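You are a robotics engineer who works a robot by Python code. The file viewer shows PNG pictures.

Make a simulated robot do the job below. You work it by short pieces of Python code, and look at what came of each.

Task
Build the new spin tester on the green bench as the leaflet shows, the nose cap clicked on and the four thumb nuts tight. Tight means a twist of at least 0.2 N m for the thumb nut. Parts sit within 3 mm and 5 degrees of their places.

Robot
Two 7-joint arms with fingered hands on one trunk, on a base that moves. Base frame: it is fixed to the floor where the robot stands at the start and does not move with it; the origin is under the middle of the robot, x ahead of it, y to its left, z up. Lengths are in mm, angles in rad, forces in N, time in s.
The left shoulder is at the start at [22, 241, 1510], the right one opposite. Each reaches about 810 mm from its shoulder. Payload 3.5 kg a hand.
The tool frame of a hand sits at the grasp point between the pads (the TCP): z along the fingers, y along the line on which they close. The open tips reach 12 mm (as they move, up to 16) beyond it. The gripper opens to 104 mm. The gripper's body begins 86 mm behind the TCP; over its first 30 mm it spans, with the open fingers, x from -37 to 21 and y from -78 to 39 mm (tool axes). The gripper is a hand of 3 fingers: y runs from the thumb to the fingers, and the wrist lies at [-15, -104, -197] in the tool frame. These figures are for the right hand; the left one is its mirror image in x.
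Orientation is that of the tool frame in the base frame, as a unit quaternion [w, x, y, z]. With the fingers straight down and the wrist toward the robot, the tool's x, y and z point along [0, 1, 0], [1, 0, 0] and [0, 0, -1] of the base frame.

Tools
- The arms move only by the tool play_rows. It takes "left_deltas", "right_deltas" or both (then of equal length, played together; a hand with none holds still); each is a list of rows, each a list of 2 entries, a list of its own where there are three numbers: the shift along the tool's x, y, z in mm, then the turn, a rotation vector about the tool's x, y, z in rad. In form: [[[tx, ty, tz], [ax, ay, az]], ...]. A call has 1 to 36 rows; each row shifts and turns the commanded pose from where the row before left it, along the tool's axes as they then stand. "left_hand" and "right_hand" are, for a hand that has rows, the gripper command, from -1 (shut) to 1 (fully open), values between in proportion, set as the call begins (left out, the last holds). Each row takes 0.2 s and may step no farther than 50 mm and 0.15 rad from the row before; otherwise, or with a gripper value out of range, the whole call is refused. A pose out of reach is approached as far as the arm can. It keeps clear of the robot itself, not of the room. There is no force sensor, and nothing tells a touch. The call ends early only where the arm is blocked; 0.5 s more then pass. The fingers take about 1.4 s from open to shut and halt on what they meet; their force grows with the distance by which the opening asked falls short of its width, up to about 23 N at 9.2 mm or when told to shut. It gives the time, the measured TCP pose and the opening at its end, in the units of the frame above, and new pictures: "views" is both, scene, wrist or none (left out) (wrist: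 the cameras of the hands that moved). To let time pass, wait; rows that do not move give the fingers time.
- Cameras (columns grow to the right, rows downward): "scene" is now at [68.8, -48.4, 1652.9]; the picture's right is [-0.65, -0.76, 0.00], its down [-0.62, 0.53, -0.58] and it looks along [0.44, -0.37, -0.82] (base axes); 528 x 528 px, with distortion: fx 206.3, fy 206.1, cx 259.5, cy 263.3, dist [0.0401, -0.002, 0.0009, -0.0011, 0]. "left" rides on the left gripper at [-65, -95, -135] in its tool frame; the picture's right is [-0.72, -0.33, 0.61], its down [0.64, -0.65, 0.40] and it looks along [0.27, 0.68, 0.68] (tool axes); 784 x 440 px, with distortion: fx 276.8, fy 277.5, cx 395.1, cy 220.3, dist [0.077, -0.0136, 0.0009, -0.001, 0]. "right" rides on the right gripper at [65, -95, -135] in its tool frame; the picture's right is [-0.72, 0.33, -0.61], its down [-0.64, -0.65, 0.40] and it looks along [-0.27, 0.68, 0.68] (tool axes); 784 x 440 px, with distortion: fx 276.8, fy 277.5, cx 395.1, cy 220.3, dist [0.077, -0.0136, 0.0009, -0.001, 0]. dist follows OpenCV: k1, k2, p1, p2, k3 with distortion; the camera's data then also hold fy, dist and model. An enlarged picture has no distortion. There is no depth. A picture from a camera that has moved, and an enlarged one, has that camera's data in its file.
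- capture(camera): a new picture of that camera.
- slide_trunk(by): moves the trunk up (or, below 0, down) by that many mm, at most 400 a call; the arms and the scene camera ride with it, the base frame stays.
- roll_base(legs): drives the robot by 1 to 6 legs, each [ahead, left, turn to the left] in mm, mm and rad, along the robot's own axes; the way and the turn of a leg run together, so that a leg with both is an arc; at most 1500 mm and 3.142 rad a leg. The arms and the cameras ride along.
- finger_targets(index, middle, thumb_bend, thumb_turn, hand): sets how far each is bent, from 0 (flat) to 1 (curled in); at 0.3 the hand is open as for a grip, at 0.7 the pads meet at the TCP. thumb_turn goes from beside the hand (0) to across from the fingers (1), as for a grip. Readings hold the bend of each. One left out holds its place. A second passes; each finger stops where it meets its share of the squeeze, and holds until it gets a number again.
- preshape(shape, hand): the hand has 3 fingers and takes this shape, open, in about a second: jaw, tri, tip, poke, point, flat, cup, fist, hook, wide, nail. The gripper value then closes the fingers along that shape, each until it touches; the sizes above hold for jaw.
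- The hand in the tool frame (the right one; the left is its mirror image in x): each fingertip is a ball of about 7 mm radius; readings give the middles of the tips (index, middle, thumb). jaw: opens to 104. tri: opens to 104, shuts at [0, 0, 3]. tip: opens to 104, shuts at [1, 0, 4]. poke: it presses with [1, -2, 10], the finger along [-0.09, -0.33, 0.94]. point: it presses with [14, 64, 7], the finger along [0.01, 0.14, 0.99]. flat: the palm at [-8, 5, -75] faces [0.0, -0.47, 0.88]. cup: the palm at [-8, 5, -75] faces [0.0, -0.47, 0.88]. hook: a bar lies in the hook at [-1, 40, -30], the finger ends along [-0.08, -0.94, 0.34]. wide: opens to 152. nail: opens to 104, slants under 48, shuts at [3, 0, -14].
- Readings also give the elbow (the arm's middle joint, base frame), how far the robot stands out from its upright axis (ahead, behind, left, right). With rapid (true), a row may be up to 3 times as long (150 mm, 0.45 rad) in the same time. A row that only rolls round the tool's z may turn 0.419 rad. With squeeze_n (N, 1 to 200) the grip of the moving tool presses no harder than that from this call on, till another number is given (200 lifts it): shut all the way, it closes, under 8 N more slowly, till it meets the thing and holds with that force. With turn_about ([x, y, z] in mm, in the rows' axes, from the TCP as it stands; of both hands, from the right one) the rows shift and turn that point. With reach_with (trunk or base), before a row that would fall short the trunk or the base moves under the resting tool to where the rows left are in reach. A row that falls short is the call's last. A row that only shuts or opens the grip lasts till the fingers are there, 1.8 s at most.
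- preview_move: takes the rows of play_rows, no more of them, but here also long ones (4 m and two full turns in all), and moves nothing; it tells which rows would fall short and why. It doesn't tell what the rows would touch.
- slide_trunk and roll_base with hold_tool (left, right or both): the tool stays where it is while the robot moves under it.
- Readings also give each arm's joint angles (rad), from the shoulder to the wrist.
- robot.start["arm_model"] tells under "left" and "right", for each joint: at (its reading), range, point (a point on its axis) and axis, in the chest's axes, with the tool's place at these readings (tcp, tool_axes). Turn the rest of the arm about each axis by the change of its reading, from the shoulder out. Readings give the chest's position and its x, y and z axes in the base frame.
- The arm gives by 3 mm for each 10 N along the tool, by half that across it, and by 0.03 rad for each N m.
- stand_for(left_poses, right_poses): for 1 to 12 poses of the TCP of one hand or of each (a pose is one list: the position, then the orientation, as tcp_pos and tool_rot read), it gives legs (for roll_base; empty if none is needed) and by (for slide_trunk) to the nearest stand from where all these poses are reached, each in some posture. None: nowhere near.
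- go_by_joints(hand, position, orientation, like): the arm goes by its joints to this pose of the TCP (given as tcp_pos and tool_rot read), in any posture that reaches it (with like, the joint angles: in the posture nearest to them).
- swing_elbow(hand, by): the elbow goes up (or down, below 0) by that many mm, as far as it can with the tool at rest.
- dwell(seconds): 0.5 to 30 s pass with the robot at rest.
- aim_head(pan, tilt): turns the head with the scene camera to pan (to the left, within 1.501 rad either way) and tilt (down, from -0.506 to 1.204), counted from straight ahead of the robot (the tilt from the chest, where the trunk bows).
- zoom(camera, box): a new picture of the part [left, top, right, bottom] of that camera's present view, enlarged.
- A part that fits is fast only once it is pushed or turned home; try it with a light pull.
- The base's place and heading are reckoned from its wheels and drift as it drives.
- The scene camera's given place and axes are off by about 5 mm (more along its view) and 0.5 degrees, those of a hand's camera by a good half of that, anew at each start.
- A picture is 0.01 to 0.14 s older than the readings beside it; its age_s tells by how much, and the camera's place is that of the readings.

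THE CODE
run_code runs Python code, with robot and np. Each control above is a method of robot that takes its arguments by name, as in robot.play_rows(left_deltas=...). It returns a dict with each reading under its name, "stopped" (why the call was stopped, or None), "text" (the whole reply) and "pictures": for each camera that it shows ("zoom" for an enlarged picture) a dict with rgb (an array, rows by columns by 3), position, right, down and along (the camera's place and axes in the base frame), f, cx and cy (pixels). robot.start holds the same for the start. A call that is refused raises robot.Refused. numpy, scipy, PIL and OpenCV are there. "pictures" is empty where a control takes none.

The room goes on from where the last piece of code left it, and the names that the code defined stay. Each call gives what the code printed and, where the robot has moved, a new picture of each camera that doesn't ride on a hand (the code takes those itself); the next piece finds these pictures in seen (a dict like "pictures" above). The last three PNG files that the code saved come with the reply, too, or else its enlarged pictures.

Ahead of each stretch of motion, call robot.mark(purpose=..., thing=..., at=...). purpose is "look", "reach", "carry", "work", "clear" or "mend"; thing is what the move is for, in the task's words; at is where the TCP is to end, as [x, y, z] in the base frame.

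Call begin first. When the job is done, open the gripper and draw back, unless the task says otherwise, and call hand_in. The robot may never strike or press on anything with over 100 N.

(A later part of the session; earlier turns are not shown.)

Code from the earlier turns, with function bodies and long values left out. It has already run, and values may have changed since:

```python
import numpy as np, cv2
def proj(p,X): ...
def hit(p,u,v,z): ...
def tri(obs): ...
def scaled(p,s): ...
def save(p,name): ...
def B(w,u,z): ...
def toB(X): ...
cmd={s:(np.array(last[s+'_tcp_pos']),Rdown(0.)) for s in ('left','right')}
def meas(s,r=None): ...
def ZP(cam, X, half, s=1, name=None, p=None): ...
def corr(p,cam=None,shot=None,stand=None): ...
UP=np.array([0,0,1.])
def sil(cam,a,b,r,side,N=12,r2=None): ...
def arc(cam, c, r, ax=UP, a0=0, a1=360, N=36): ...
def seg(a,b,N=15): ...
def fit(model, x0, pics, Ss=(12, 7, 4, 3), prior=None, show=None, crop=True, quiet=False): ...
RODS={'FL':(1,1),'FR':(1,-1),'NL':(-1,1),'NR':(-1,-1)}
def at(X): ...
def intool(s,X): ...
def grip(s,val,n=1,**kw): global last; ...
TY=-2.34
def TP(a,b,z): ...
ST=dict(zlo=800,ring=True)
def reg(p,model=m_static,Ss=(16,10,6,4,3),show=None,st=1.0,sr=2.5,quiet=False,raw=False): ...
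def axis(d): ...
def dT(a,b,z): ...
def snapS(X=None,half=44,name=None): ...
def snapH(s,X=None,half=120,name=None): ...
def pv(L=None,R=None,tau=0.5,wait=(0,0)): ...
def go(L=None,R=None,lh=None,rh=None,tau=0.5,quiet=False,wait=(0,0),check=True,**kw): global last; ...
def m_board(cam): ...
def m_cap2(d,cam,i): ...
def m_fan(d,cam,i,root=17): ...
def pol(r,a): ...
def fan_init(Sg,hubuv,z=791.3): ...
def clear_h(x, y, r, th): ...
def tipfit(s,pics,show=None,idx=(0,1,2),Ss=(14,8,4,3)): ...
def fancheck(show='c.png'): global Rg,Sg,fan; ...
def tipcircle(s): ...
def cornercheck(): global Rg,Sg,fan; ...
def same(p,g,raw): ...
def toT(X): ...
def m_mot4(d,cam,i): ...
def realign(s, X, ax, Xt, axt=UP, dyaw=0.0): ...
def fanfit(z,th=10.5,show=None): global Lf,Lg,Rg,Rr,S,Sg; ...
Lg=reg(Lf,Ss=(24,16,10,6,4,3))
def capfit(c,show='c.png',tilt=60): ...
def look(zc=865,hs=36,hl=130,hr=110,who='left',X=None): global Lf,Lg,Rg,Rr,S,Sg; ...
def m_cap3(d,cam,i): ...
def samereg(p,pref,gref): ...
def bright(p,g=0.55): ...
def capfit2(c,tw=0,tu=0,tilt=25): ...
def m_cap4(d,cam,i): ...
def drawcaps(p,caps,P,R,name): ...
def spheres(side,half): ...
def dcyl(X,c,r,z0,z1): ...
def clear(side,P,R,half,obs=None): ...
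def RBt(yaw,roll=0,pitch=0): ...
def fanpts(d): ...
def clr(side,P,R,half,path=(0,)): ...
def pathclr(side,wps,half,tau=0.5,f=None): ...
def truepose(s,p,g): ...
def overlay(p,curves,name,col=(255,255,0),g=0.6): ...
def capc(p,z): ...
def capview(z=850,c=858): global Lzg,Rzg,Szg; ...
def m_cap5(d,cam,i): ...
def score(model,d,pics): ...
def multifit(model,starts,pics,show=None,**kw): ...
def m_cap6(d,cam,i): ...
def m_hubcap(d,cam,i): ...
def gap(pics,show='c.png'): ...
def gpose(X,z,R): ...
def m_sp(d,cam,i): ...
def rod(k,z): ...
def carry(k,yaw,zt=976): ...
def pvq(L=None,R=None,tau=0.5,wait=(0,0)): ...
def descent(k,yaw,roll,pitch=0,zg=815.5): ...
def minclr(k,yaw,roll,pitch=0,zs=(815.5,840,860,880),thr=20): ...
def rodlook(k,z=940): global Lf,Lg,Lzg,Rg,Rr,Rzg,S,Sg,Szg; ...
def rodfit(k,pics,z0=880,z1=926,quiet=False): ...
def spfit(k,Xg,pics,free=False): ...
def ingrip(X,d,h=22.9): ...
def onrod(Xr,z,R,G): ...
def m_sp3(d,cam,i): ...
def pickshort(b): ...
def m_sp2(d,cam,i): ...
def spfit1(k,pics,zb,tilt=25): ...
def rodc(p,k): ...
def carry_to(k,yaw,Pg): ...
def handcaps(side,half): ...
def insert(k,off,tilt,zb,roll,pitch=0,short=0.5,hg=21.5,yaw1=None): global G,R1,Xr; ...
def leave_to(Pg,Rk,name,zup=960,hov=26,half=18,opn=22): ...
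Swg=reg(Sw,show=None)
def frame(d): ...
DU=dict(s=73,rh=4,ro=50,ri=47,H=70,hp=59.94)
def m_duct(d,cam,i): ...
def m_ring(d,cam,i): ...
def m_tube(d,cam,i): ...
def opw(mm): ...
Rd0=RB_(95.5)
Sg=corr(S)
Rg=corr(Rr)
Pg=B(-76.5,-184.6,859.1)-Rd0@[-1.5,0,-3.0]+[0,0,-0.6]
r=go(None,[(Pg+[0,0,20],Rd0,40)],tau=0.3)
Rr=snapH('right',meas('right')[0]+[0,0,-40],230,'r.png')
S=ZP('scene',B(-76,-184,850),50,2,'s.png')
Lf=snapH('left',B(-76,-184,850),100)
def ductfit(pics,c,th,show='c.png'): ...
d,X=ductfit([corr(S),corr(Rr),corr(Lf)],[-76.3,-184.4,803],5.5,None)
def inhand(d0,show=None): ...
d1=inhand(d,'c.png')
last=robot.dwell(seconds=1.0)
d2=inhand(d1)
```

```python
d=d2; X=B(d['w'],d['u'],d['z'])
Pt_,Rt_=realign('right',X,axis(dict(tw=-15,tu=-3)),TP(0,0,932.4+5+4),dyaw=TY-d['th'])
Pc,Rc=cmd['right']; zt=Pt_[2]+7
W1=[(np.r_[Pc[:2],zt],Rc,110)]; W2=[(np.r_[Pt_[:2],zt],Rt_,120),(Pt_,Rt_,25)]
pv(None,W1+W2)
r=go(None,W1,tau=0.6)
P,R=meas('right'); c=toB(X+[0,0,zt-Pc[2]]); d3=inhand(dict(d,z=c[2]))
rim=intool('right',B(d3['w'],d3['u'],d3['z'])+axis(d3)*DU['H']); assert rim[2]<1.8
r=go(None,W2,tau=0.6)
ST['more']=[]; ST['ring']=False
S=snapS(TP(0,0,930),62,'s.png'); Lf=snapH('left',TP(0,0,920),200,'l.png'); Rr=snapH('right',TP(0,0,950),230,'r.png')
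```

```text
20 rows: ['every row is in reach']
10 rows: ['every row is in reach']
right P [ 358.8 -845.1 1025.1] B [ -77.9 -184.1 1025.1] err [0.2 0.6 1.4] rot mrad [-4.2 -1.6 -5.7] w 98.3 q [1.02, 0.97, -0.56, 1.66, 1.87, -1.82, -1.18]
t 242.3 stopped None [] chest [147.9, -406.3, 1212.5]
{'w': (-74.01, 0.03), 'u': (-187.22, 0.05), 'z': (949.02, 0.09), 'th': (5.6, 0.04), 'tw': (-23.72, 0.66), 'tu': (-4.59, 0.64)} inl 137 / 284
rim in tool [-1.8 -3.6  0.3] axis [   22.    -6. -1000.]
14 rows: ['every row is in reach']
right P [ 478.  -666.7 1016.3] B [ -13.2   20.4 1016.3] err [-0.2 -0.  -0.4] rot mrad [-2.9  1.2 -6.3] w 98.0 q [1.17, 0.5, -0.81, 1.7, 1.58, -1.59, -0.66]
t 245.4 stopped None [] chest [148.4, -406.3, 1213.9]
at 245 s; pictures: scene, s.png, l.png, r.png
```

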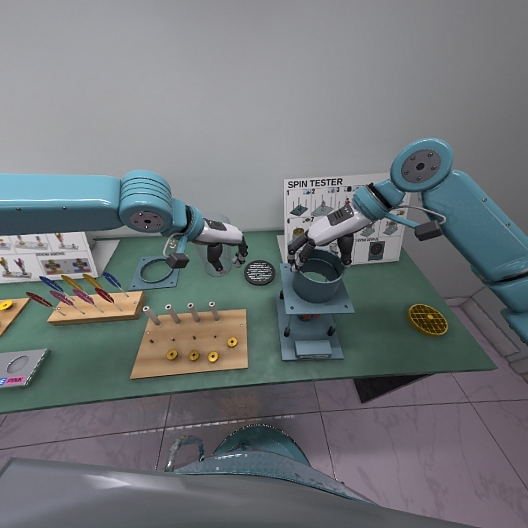

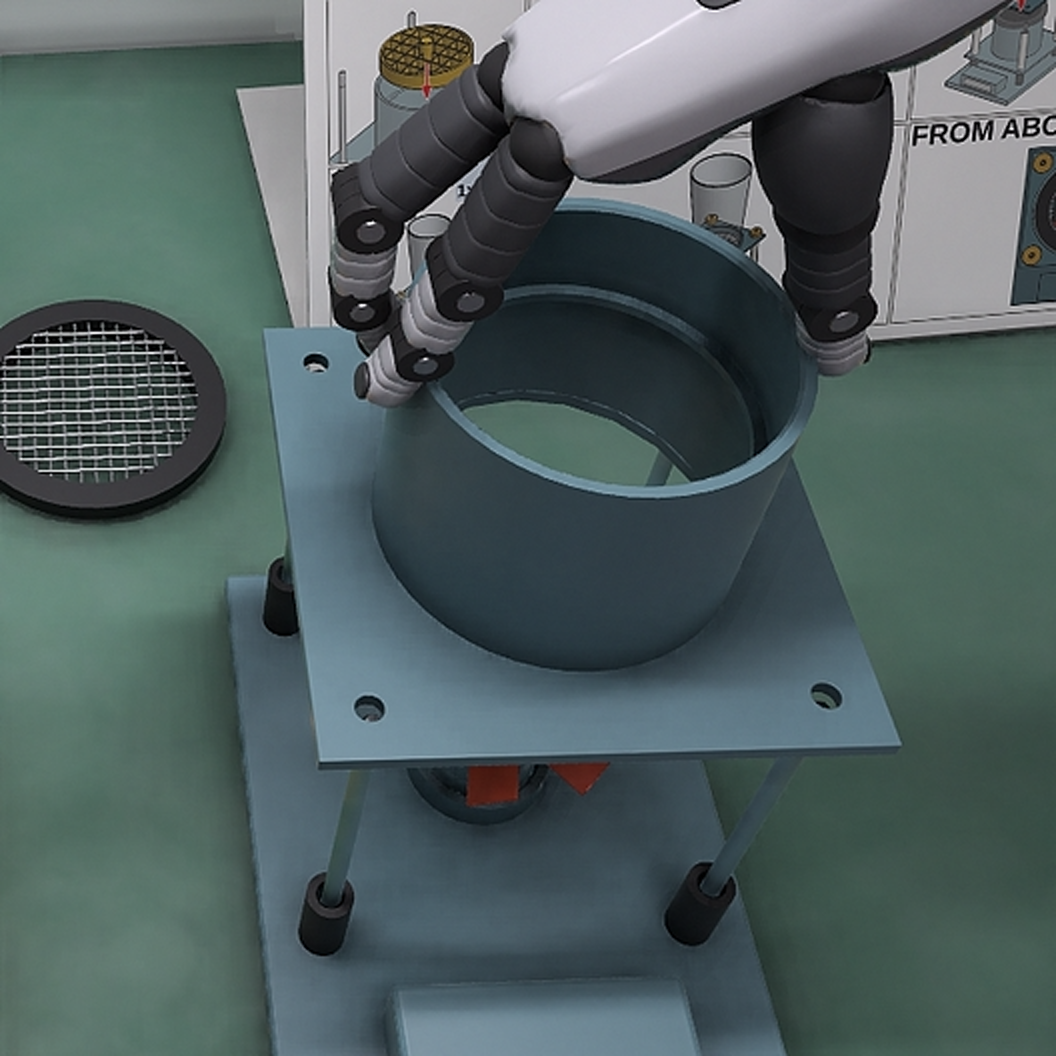

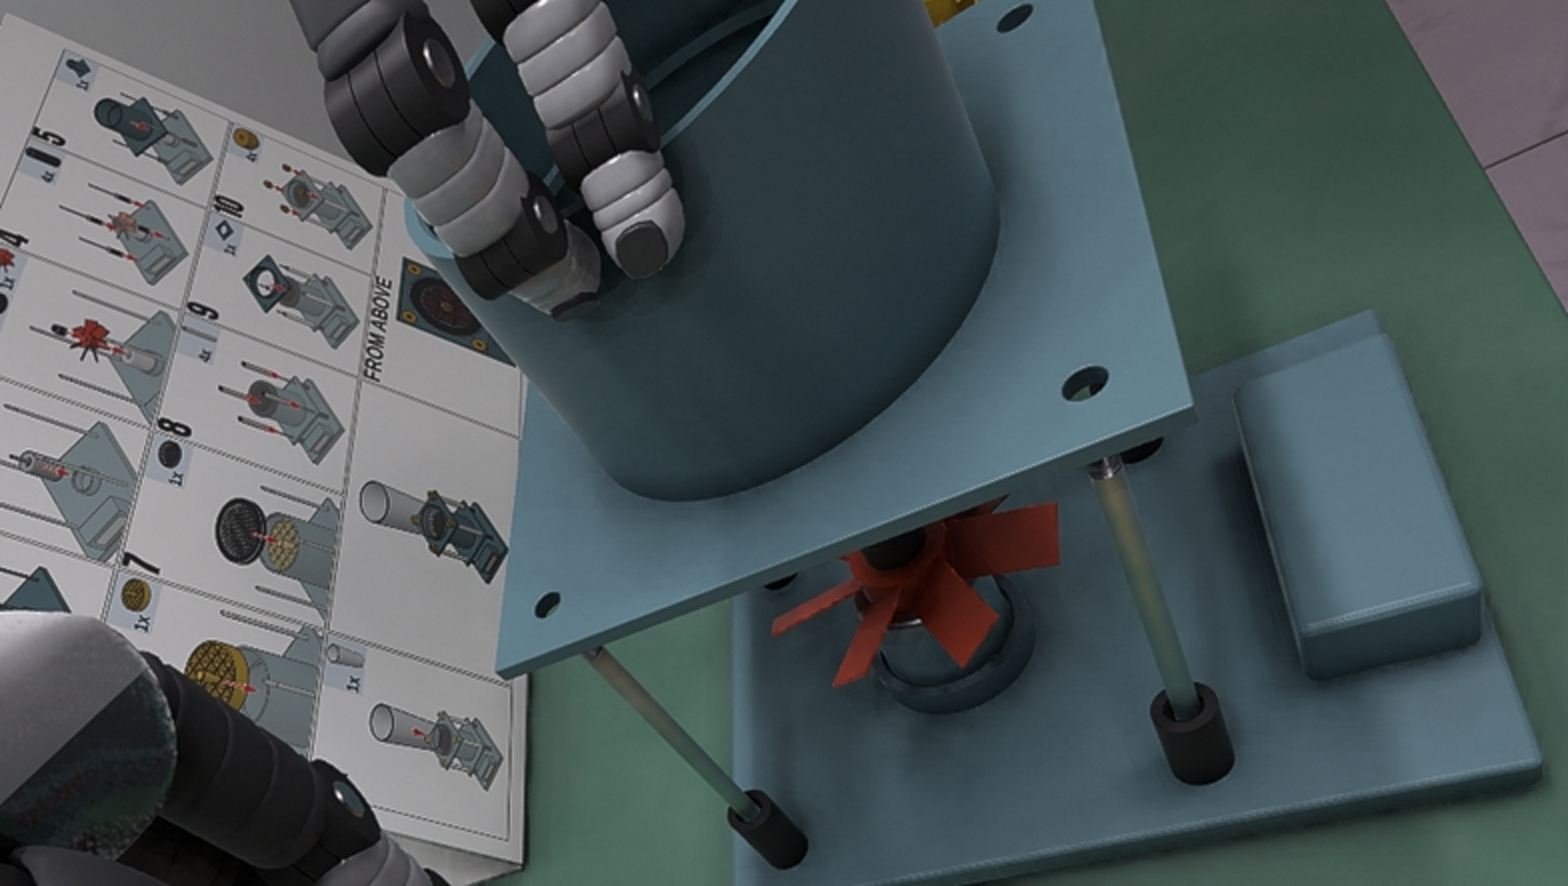

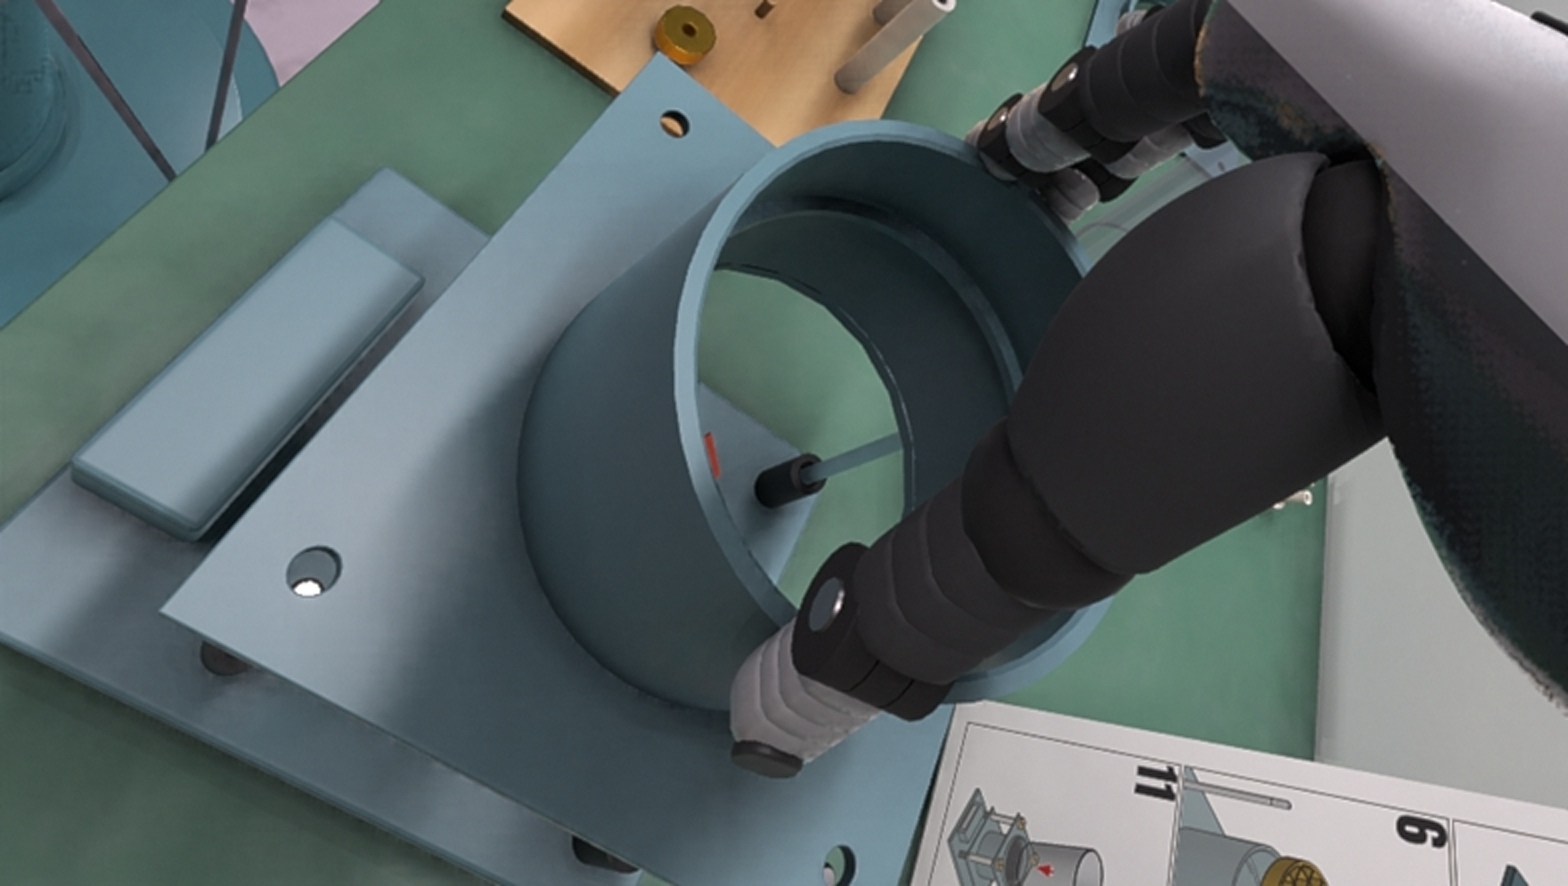

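```python
def base_edges(d,z=792.6):
    a0,a1,b0,b1=d['a0'],d['a1'],d['b0'],d['b1']
    return [seg(TP(a0+6,b1,z),TP(a1-6,b1,z),30),seg(TP(a0+6,b0,z),TP(a1-6,b0,z),30),seg(TP(a1,b0+6,z),TP(a1,b1-6,z),20),seg(TP(a0,b0+6,z),TP(a0,b1-6,z),20)]
print([toT(hit(Swg,*proj(Swg,TP(a,b,792.6))[0],792.6)).round(1) for a,b in ((80,75),)])
Sw2=scaled(Swg,1) 
BE=multifit(lambda d,cam,i:base_edges(d),[dict(a0=a0,a1=a1,b0=-75,b1=75) for a0 in (-140,-145,-150) for a1 in (75,80)],[Swg],Ss=(14,8,5,3),show='c.png')
def spc(cam):
    out=[]
    for k in RODS: out+=[sil(cam,rod(k,794),rod(k,821),7.5,s,8) for s in (-1,1)]+[arc(cam,rod(k,792.6),7.5,UP,-80,80,8)]
    return out
```

```text
[array([ 80. ,  75. , 792.6])]
0.706 {'a0': -138.3, 'a1': 78.4, 'b0': -78.7, 'b1': 79.1}
0.697 {'a0': -138.3, 'a1': 78.4, 'b0': -78.7, 'b1': 79.1}
0.696 {'a0': -142.4, 'a1': 78.4, 'b0': -78.7, 'b1': 79.2}
at 245 s; pictures: c.png
```

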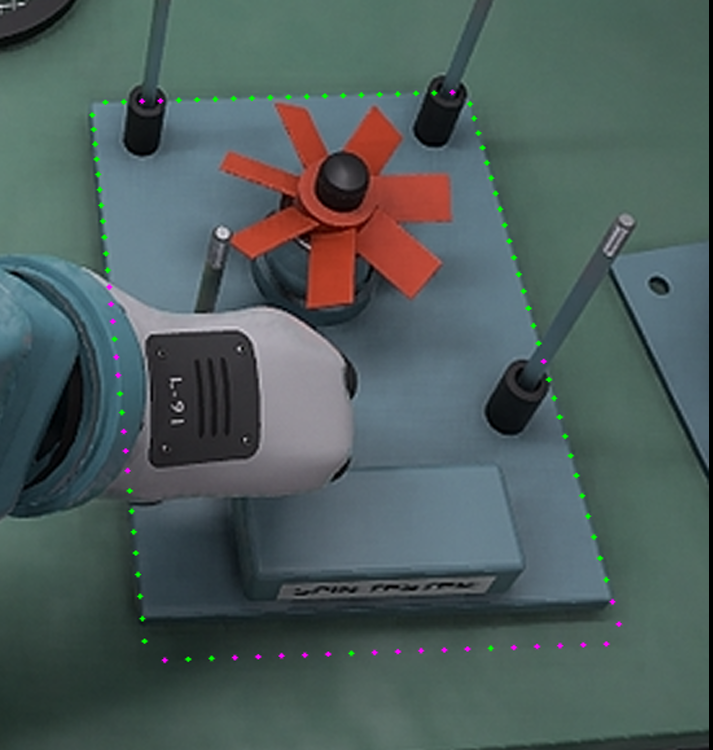

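```python
BE['a0']=-120
ST['more']=[spc,lambda cam:base_edges(BE)[:3],lambda cam:[arc(cam,TP(0,0,804.27),23.93,UP,-70,70,16),arc(cam,TP(0,0,792.6),23.93,UP,-70,70,12)]]; ST['tips']=False
def platefit(model,zc,H,who='right',show='c.png',useR=True):
    global S,Lf,Rr,Sg,Lg,Rg
    S=snapS(TP(0,0,905),66); Lf=snapH('left',TP(0,0,900),200); Rr=snapH('right',TP(0,0,930),230)
    Sg=reg(S); Lg=reg(Lf,Ss=(24,16,10,6,4,3))
    c=toB(TP(0,0,zc)); st=[dict(w=c[0]+a,u=c[1]+b,z=zc+dz,th=TY,tw=0,tu=0) for a,b,dz in ((0,0,0),(0,0,-2),(0,0,2),(2,0,0),(-2,0,0))]
    d=multifit(model,st,[Sg,Lg],show=show,Ss=(24,14,8,5,3),prior=dict(tw=100,tu=100))
    c,ea,eb,ax=frame(d)
    for k,(a,b) in RODS.items(): print(k,(toT(c+(ea*a+eb*b)*59.94-4*ax)-[a*59.94,b*59.94,0]).round(1),end=' ')
    print(); return d,c
d,X=platefit(m_duct,941.4,75.8)
```

```text
{'x': (0.03, 0.57), 'y': (0.02, 0.6), 'z': (-0.98, 0.55), 'a': (-1.54, 1.09), 'b': (0.5, 1.01), 'c': (1.24, 0.63)} inl 162 / 316
{'x': (-0.05, 0.22), 'y': (0.35, 0.36), 'z': (0.94, 0.48), 'a': (2.86, 1.33), 'b': (4.29, 0.56), 'c': (2.0, 0.68)} inl 151 / 316
0.59 {'w': -10.8, 'u': 18.2, 'z': 941.0, 'th': -2.4, 'tw': 19.1, 'tu': -2.0}
0.59 {'w': -10.8, 'u': 18.2, 'z': 941.0, 'th': -2.4, 'tw': 19.1, 'tu': -2.0}
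0.59 {'w': -10.8, 'u': 18.2, 'z': 941.0, 'th': -2.4, 'tw': 19.1, 'tu': -2.0}
FL [ -1.5   1.9 936. ] FR [ -1.7   1.9 935.8] NL [ -1.4   2.1 938.3] NR [ -1.6   2.1 938.1]
at 245 s; pictures: c.png
```

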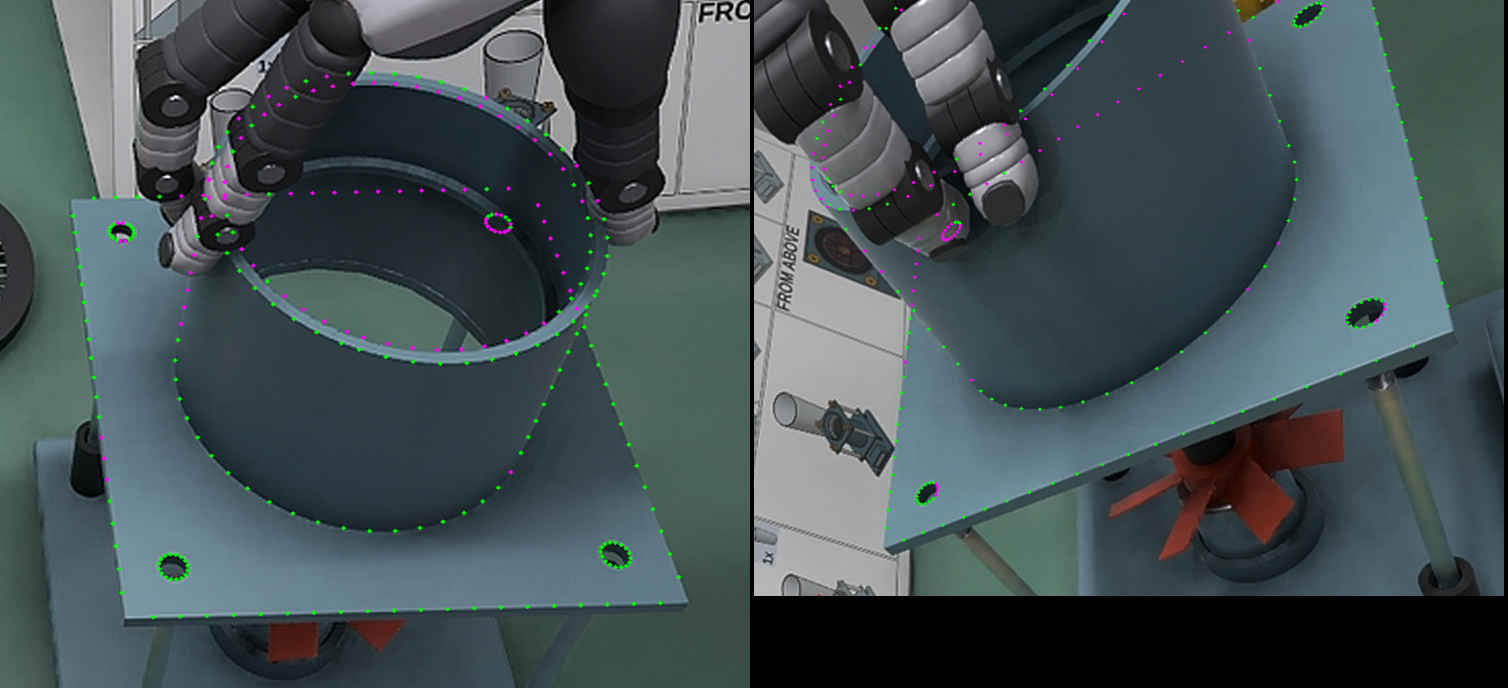

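```python
Pn,Rn=realign('right',X,axis(d),TP(0,0,938.0),dyaw=TY-d['th'])
r=go(None,[(Pn,Rn,8,0.1)],tau=0.4)
d,X=platefit(m_duct,938,75.8)
save(ZP('right',rod('NR',934),45,2),'r.png'); save(ZP('scene',rod('NL',934),12,2),'s.png')
```

```text
5 rows: ['every row is in reach']
right P [ 477.6 -668.4 1015.3] B [ -13.1   18.7 1015.3] err [-0.   0.1  1.7] rot mrad [-2.8 -0.1 -6. ] w 97.9 q [1.16, 0.52, -0.8, 1.72, 1.56, -1.58, -0.67]
t 246.9 stopped None [] chest [148.4, -406.3, 1213.9]
{'x': (0.74, 0.59), 'y': (0.27, 0.59), 'z': (-1.08, 0.55), 'a': (-1.99, 1.08), 'b': (1.6, 1.03), 'c': (1.05, 0.61)} inl 168 / 316
{'x': (-0.0, 0.23), 'y': (0.35, 0.36), 'z': (0.95, 0.49), 'a': (2.93, 1.34), 'b': (4.55, 0.57), 'c': (2.44, 0.72)} inl 144 / 316
0.626 {'w': -9.9, 'u': 16.5, 'z': 938.2, 'th': -2.3, 'tw': 5.7, 'tu': -2.3}
0.626 {'w': -9.9, 'u': 16.5, 'z': 938.2, 'th': -2.3, 'tw': 5.8, 'tu': -2.3}
0.626 {'w': -9.9, 'u': 16.5, 'z': 938.2, 'th': -2.3, 'tw': 5.8, 'tu': -2.3}
FL [ -0.5   0.3 934. ] FR [ -0.5   0.3 933.7] NL [ -0.5   0.3 934.7] NR [ -0.5   0.3 934.4]
at 247 s; pictures: scene, c.png, r.png, s.png
```

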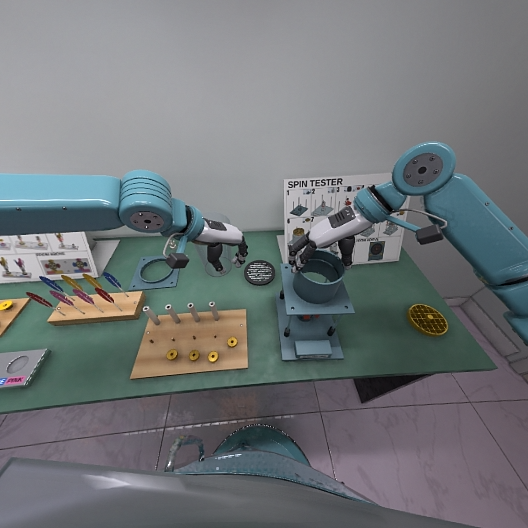

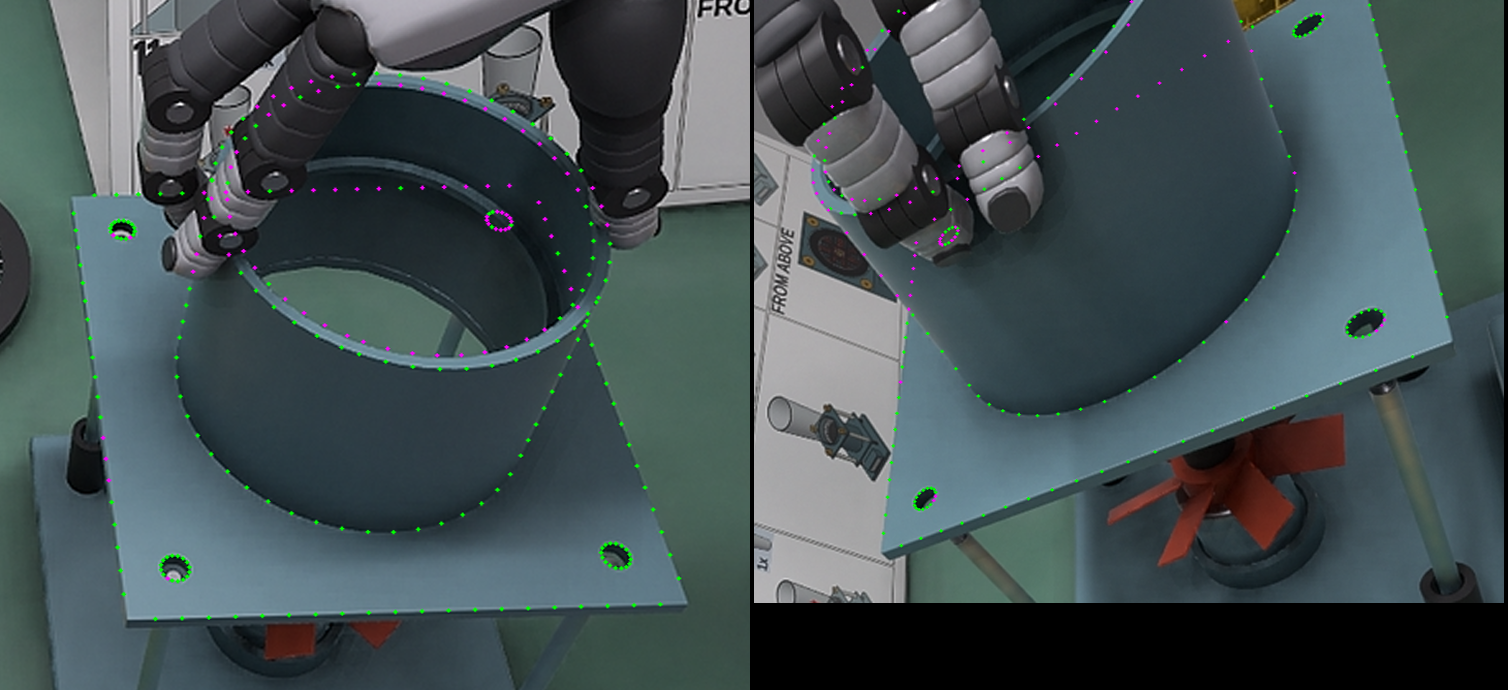

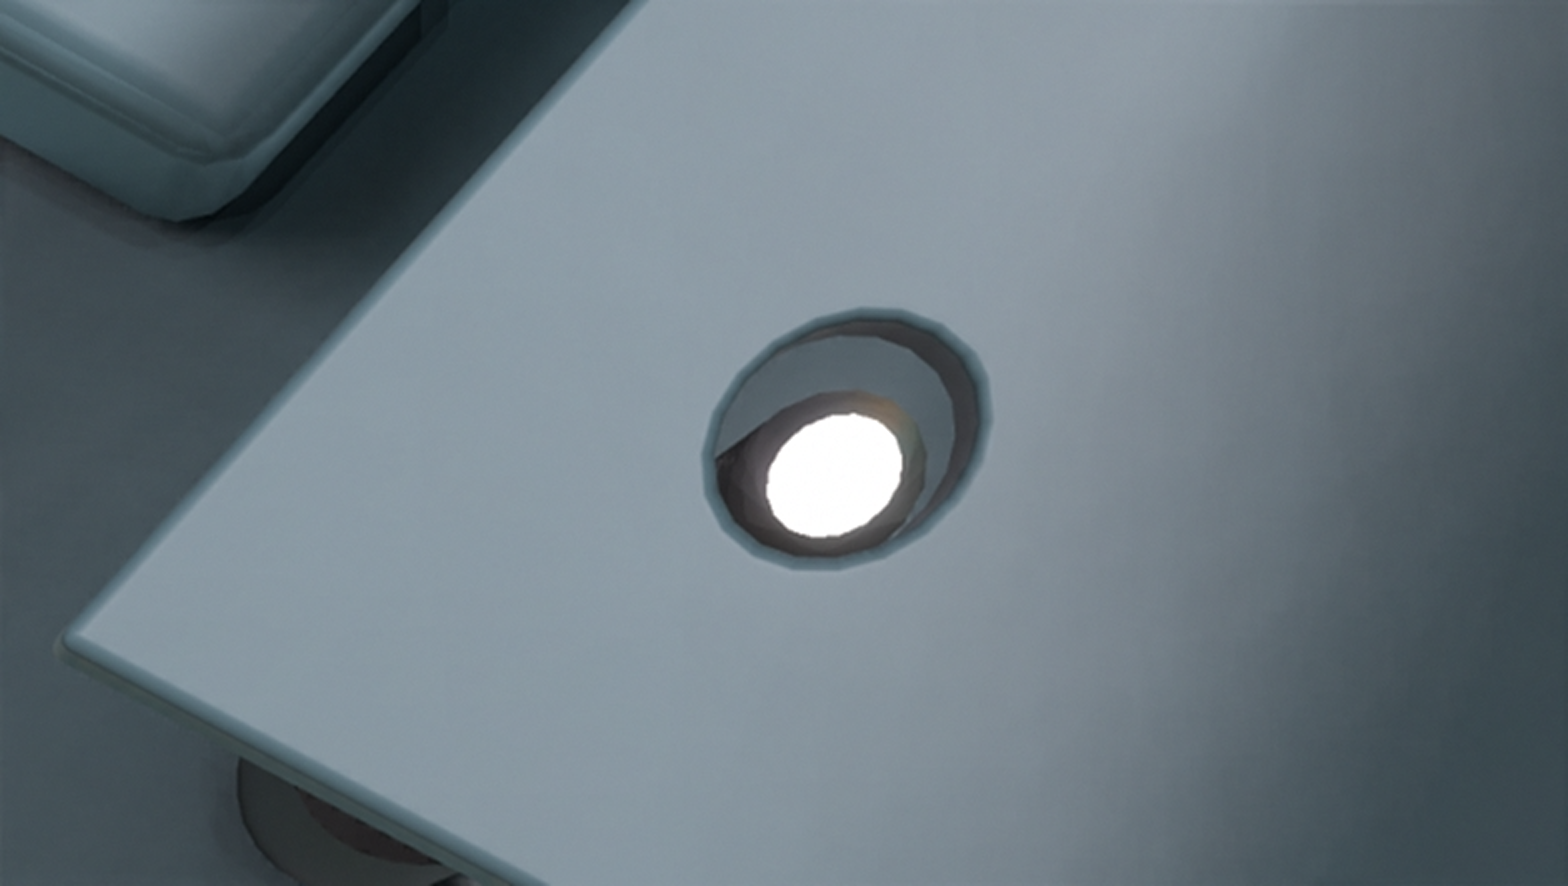

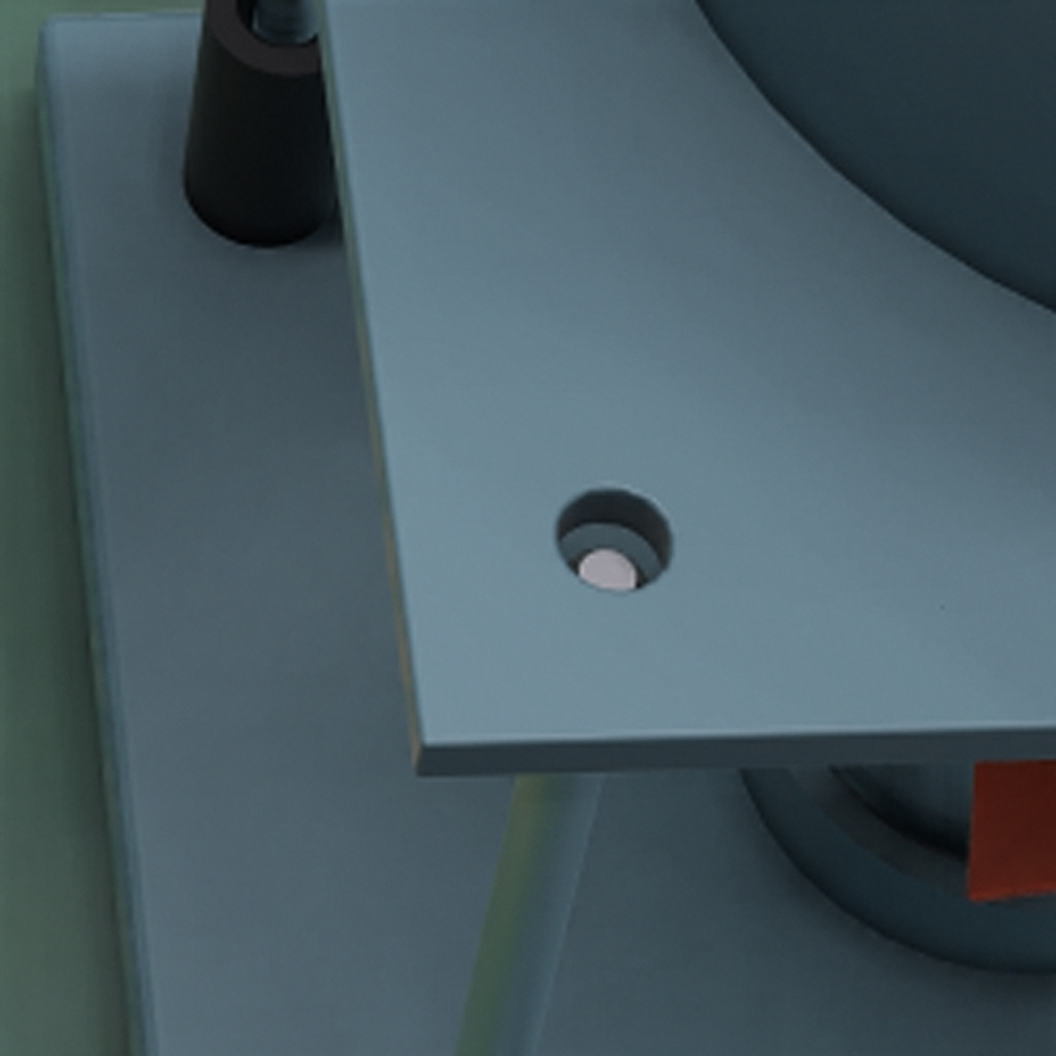

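```python
Pc,Rc=cmd['right']
r=go(None,[(Pc+dT(0.6,-0.5,-1),None,5),(Pc+dT(0.6,-0.5,-13),None,14)],tau=0.3)
ST['tips']=True
d,X=platefit(m_duct,925.2,75.8)
```

```text
8 rows: ['every row is in reach']
right P [ 477.5 -669.2 1001.5] B [ -13.    17.9 1001.5] err [-0.6 -0.1  0.9] rot mrad [-4.8  0.3 -6. ] w 97.7 q [1.13, 0.52, -0.81, 1.72, 1.55, -1.56, -0.69]
t 248.8 stopped None [] chest [148.4, -406.3, 1213.9]
{'x': (-0.15, 0.37), 'y': (0.35, 0.38), 'z': (-1.31, 0.29), 'a': (-1.92, 0.66), 'b': (-0.17, 0.64), 'c': (0.48, 0.54)} inl 206 / 364
{'x': (-0.03, 0.2), 'y': (1.14, 0.18), 'z': (0.32, 0.17), 'a': (0.48, 0.55), 'b': (3.97, 0.48), 'c': (1.46, 0.54)} inl 165 / 364
0.626 {'w': -9.0, 'u': 16.9, 'z': 924.4, 'th': -2.4, 'tw': -3.7, 'tu': -4.0}
0.626 {'w': -9.0, 'u': 16.9, 'z': 924.4, 'th': -2.4, 'tw': -3.7, 'tu': -4.0}
0.626 {'w': -9.0, 'u': 16.9, 'z': 924.4, 'th': -2.4, 'tw': -3.7, 'tu': -4.0}
FL [  0.5   0.7 920.8] FR [  0.2   0.7 920.3] NL [  0.5   0.9 920.4] NR [  0.2   0.9 919.9]
at 249 s; pictures: scene, c.png
```

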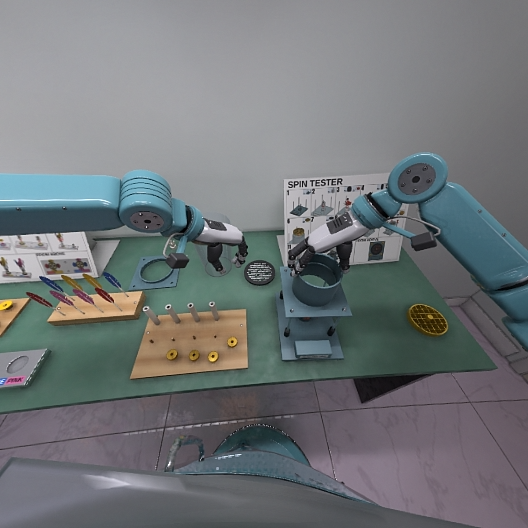

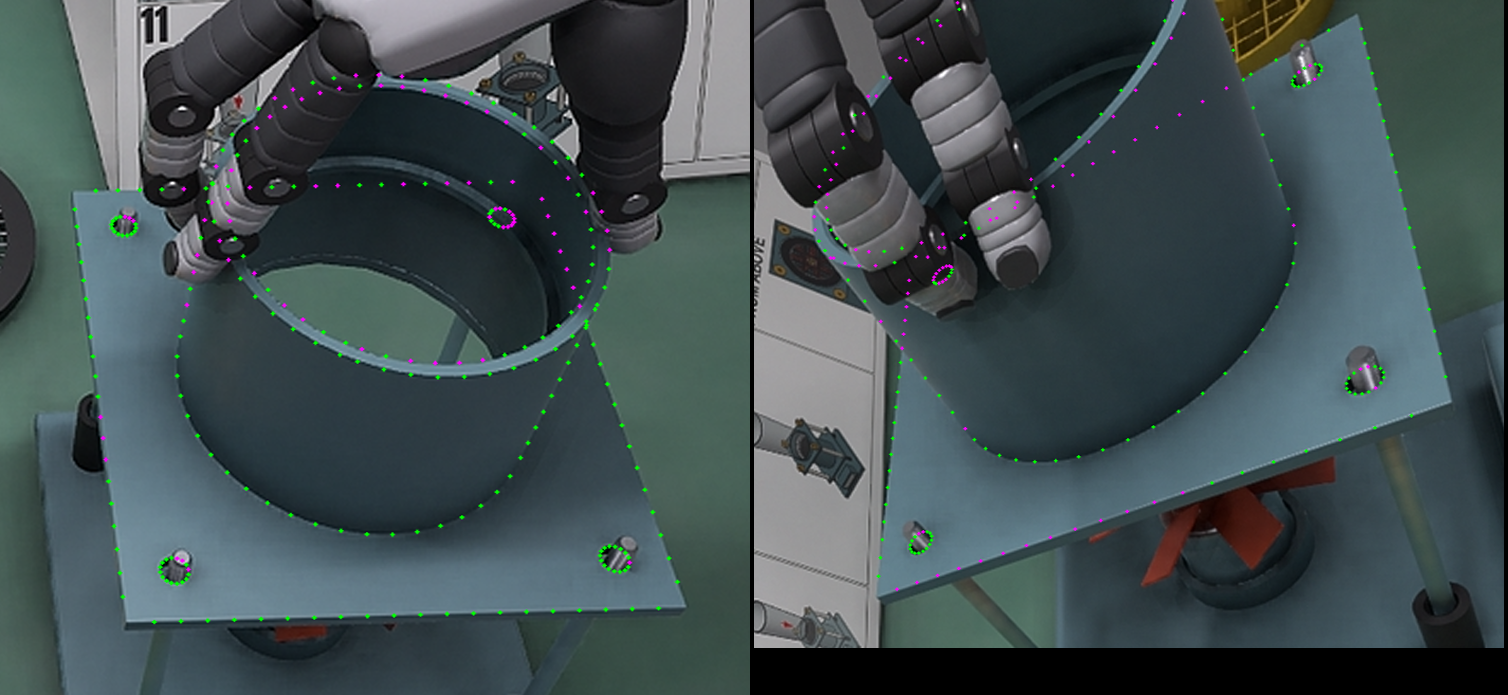

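```python
Pc,Rc=cmd['right']; P1=Pc+dT(-0.3,-0.7,0)
r=go(None,[(P1+[0,0,-6],None,20),(P1+[0,0,-66],None,70),(P1+[0,0,-84],None,22)],tau=0.4)
d,X=platefit(m_duct,924.4-84,75.8)
save(Rr,'r.png')
```

```text
12 rows: ['every row is in reach']
right P [ 477.  -671.5  918.9] B [-12.8  15.5 918.9] err [-0.5 -1.8  2.3] rot mrad [-0.8 -0.4 -8. ] w 100.3 q [0.98, 0.53, -0.86, 1.67, 1.45, -1.44, -0.83]
t 251.4 stopped None [] chest [148.4, -406.3, 1213.9]
{'x': (0.75, 0.35), 'y': (0.97, 0.32), 'z': (-1.76, 0.28), 'a': (-2.96, 0.57), 'b': (0.81, 0.64), 'c': (-0.68, 0.5)} inl 199 / 364
{'x': (-0.08, 0.16), 'y': (1.0, 0.16), 'z': (-0.29, 0.17), 'a': (-1.04, 0.54), 'b': (2.75, 0.47), 'c': (0.44, 0.39)} inl 177 / 364
0.702 {'w': -8.8, 'u': 15.3, 'z': 841.1, 'th': -2.3, 'tw': -9.3, 'tu': 1.5}
0.702 {'w': -8.8, 'u': 15.3, 'z': 841.1, 'th': -2.3, 'tw': -9.3, 'tu': 1.5}
0.702 {'w': -8.8, 'u': 15.3, 'z': 841.1, 'th': -2.3, 'tw': -9.3, 'tu': 1.5}
FL [  0.6  -0.9 837.6] FR [  0.7  -0.9 837.7] NL [  0.6  -0.9 836.4] NR [  0.7  -0.9 836.6]
at 251 s; pictures: scene, c.png, r.png
```

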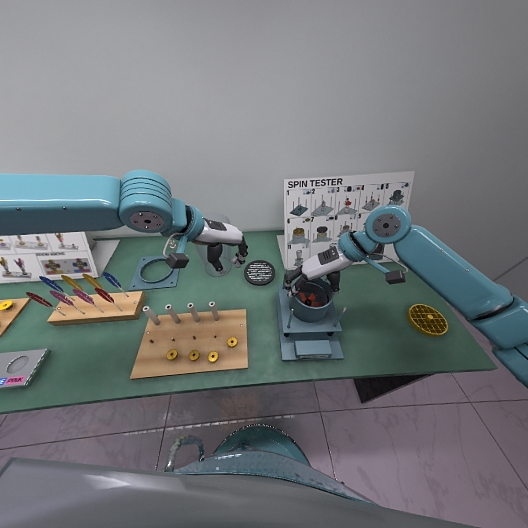

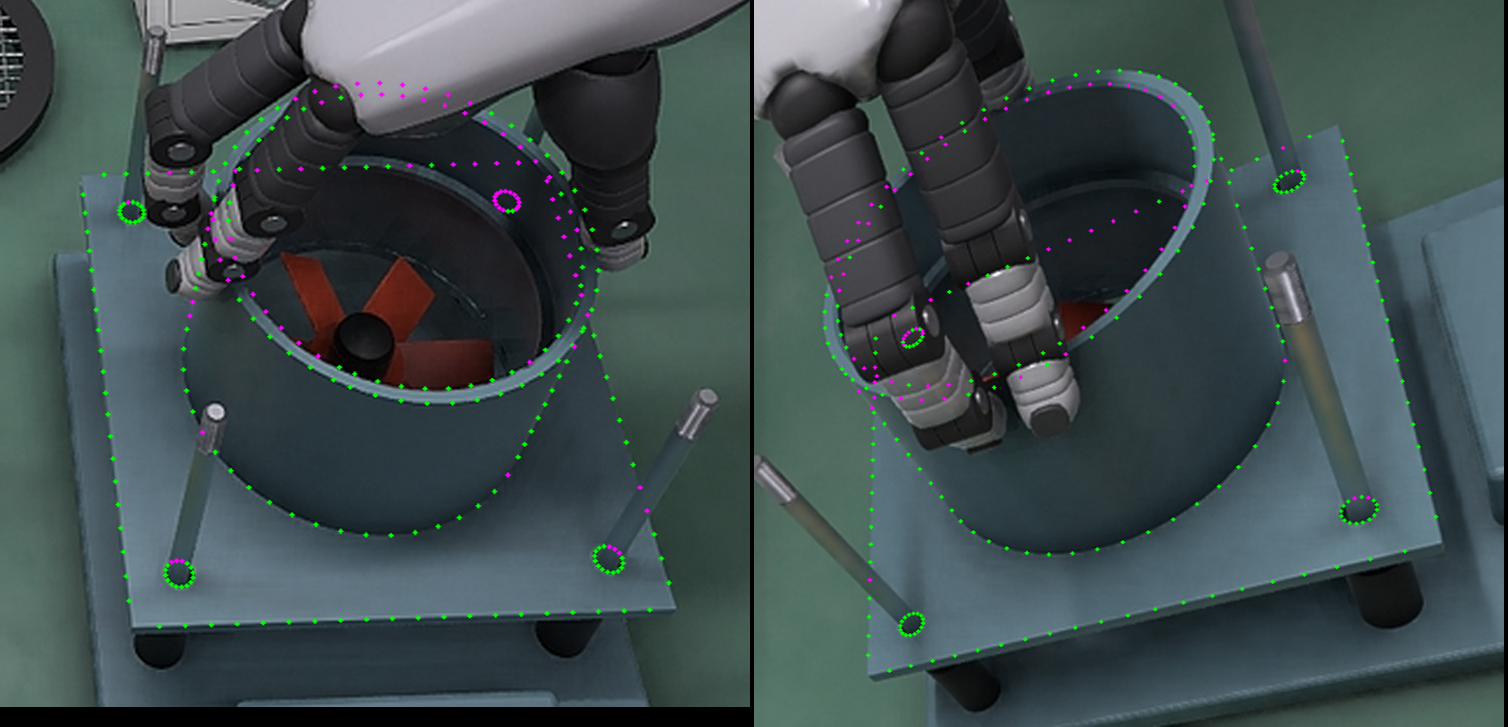

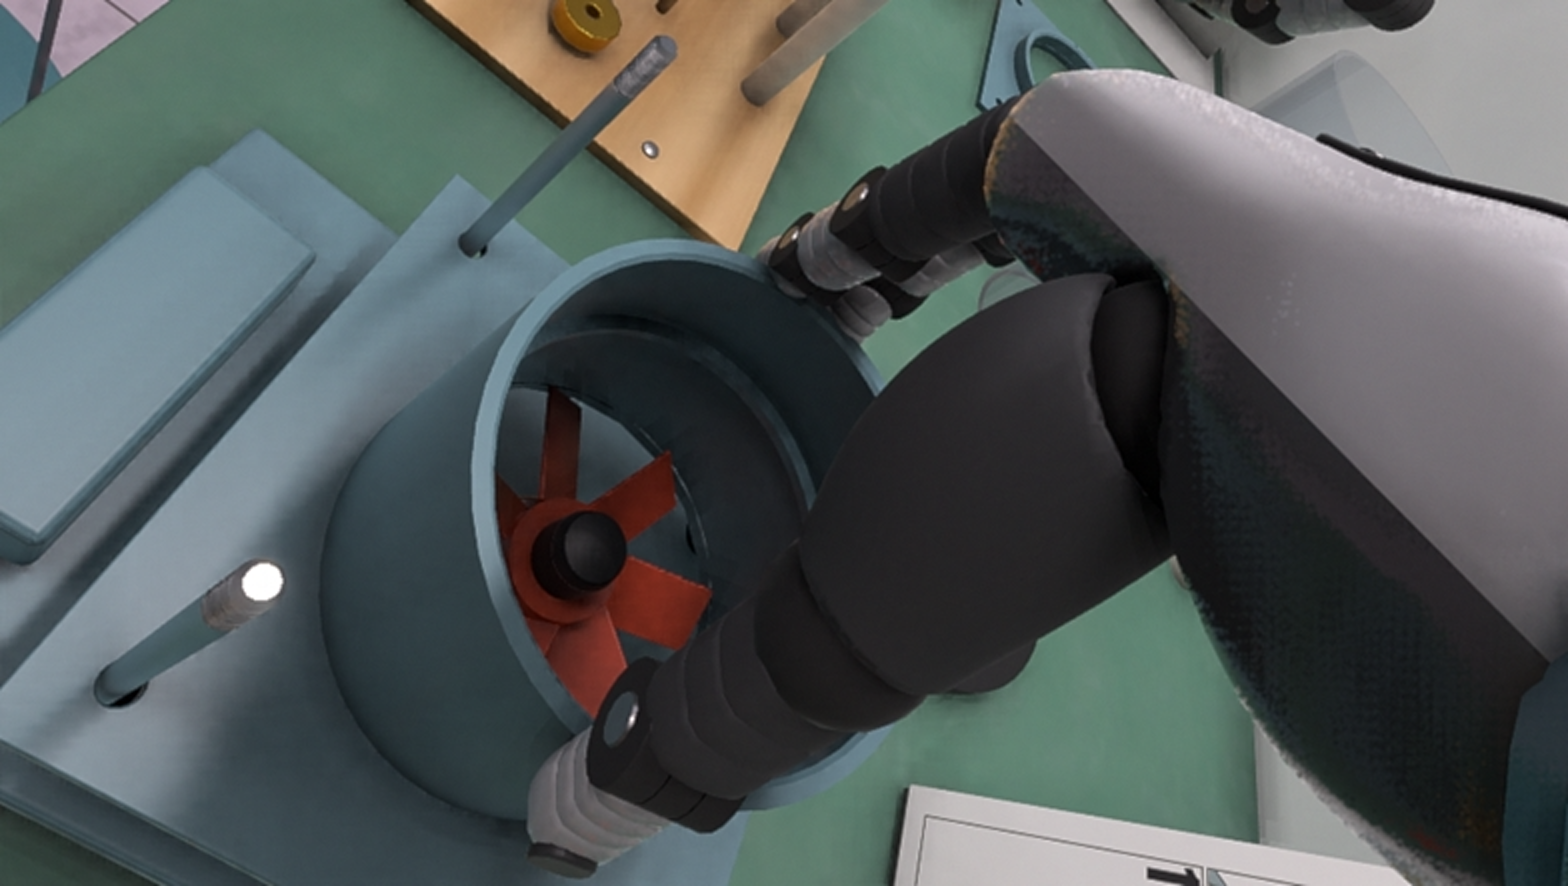

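```python
Pc,Rc=cmd['right']
r=go(None,[(Pc+dT(-0.5,0.8,-15.2),None,18)],tau=0.3)
d,X=platefit(m_duct,826.6,75.8,show=None)
Sw=snapS(TP(-20,-60,860),90); Swg=reg(Sw); Tz=ZP('scene',B(-46.8,-330.2,795),24,2,'s.png'); Tzg=samereg(Tz,Sw,Swg)
Rw_=robot.capture(camera='right')['pictures']['right']; save(scaled(Rw_,2),'r.png')
print([ (n, type(globals().get(n))) for n in ('A3','RB','A5','A4','LA')])
```

```text
6 rows: ['every row is in reach']
right P [ 477.5 -669.3  902.6] B [-13.   17.8 902.6] err [ 0.2 -0.5  1.2] rot mrad [-3.2 -2.  -6. ] w 100.3 q [0.96, 0.53, -0.87, 1.66, 1.43, -1.41, -0.85]
t 252.9 stopped None [] chest [148.3, -406.2, 1213.9]
{'x': (0.27, 0.35), 'y': (-0.05, 0.34), 'z': (-1.11, 0.3), 'a': (-0.55, 0.62), 'b': (0.59, 0.66), 'c': (0.41, 0.5)} inl 171 / 364
{'x': (-0.38, 0.17), 'y': (1.3, 0.16), 'z': (-0.38, 0.17), 'a': (-1.94, 0.54), 'b': (2.2, 0.47), 'c': (1.24, 0.4)} inl 174 / 364
0.663 {'w': -10.0, 'u': 16.3, 'z': 827.1, 'th': -2.2, 'tw': -1.8, 'tu': 1.3}
0.663 {'w': -10.0, 'u': 16.3, 'z': 827.1, 'th': -2.2, 'tw': -1.8, 'tu': 1.3}
0.663 {'w': -10.0, 'u': 16.3, 'z': 827.1, 'th': -2.2, 'tw': -1.8, 'tu': 1.3}
FL [ -0.8   0.2 823.2] FR [ -0.5   0.2 823.3] NL [ -0.8  -0.1 822.9] NR [ -0.5  -0.1 823.1] 
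{'x': (-0.07, 0.46), 'y': (0.92, 0.42), 'z': (-0.96, 0.37), 'a': (-1.89, 0.74), 'b': (-0.07, 0.86), 'c': (-0.87, 0.63)} inl 182 / 364
(ps, org, th, wr, ur, z, res=1.0, grid=50)
[('A3', <class 'dict'>), ('RB', <class 'dict'>), ('A5', <class 'dict'>), ('A4', <class 'dict'>), ('LA', <class 'dict'>)]
at 253 s; pictures: scene, s.png, r.png
```

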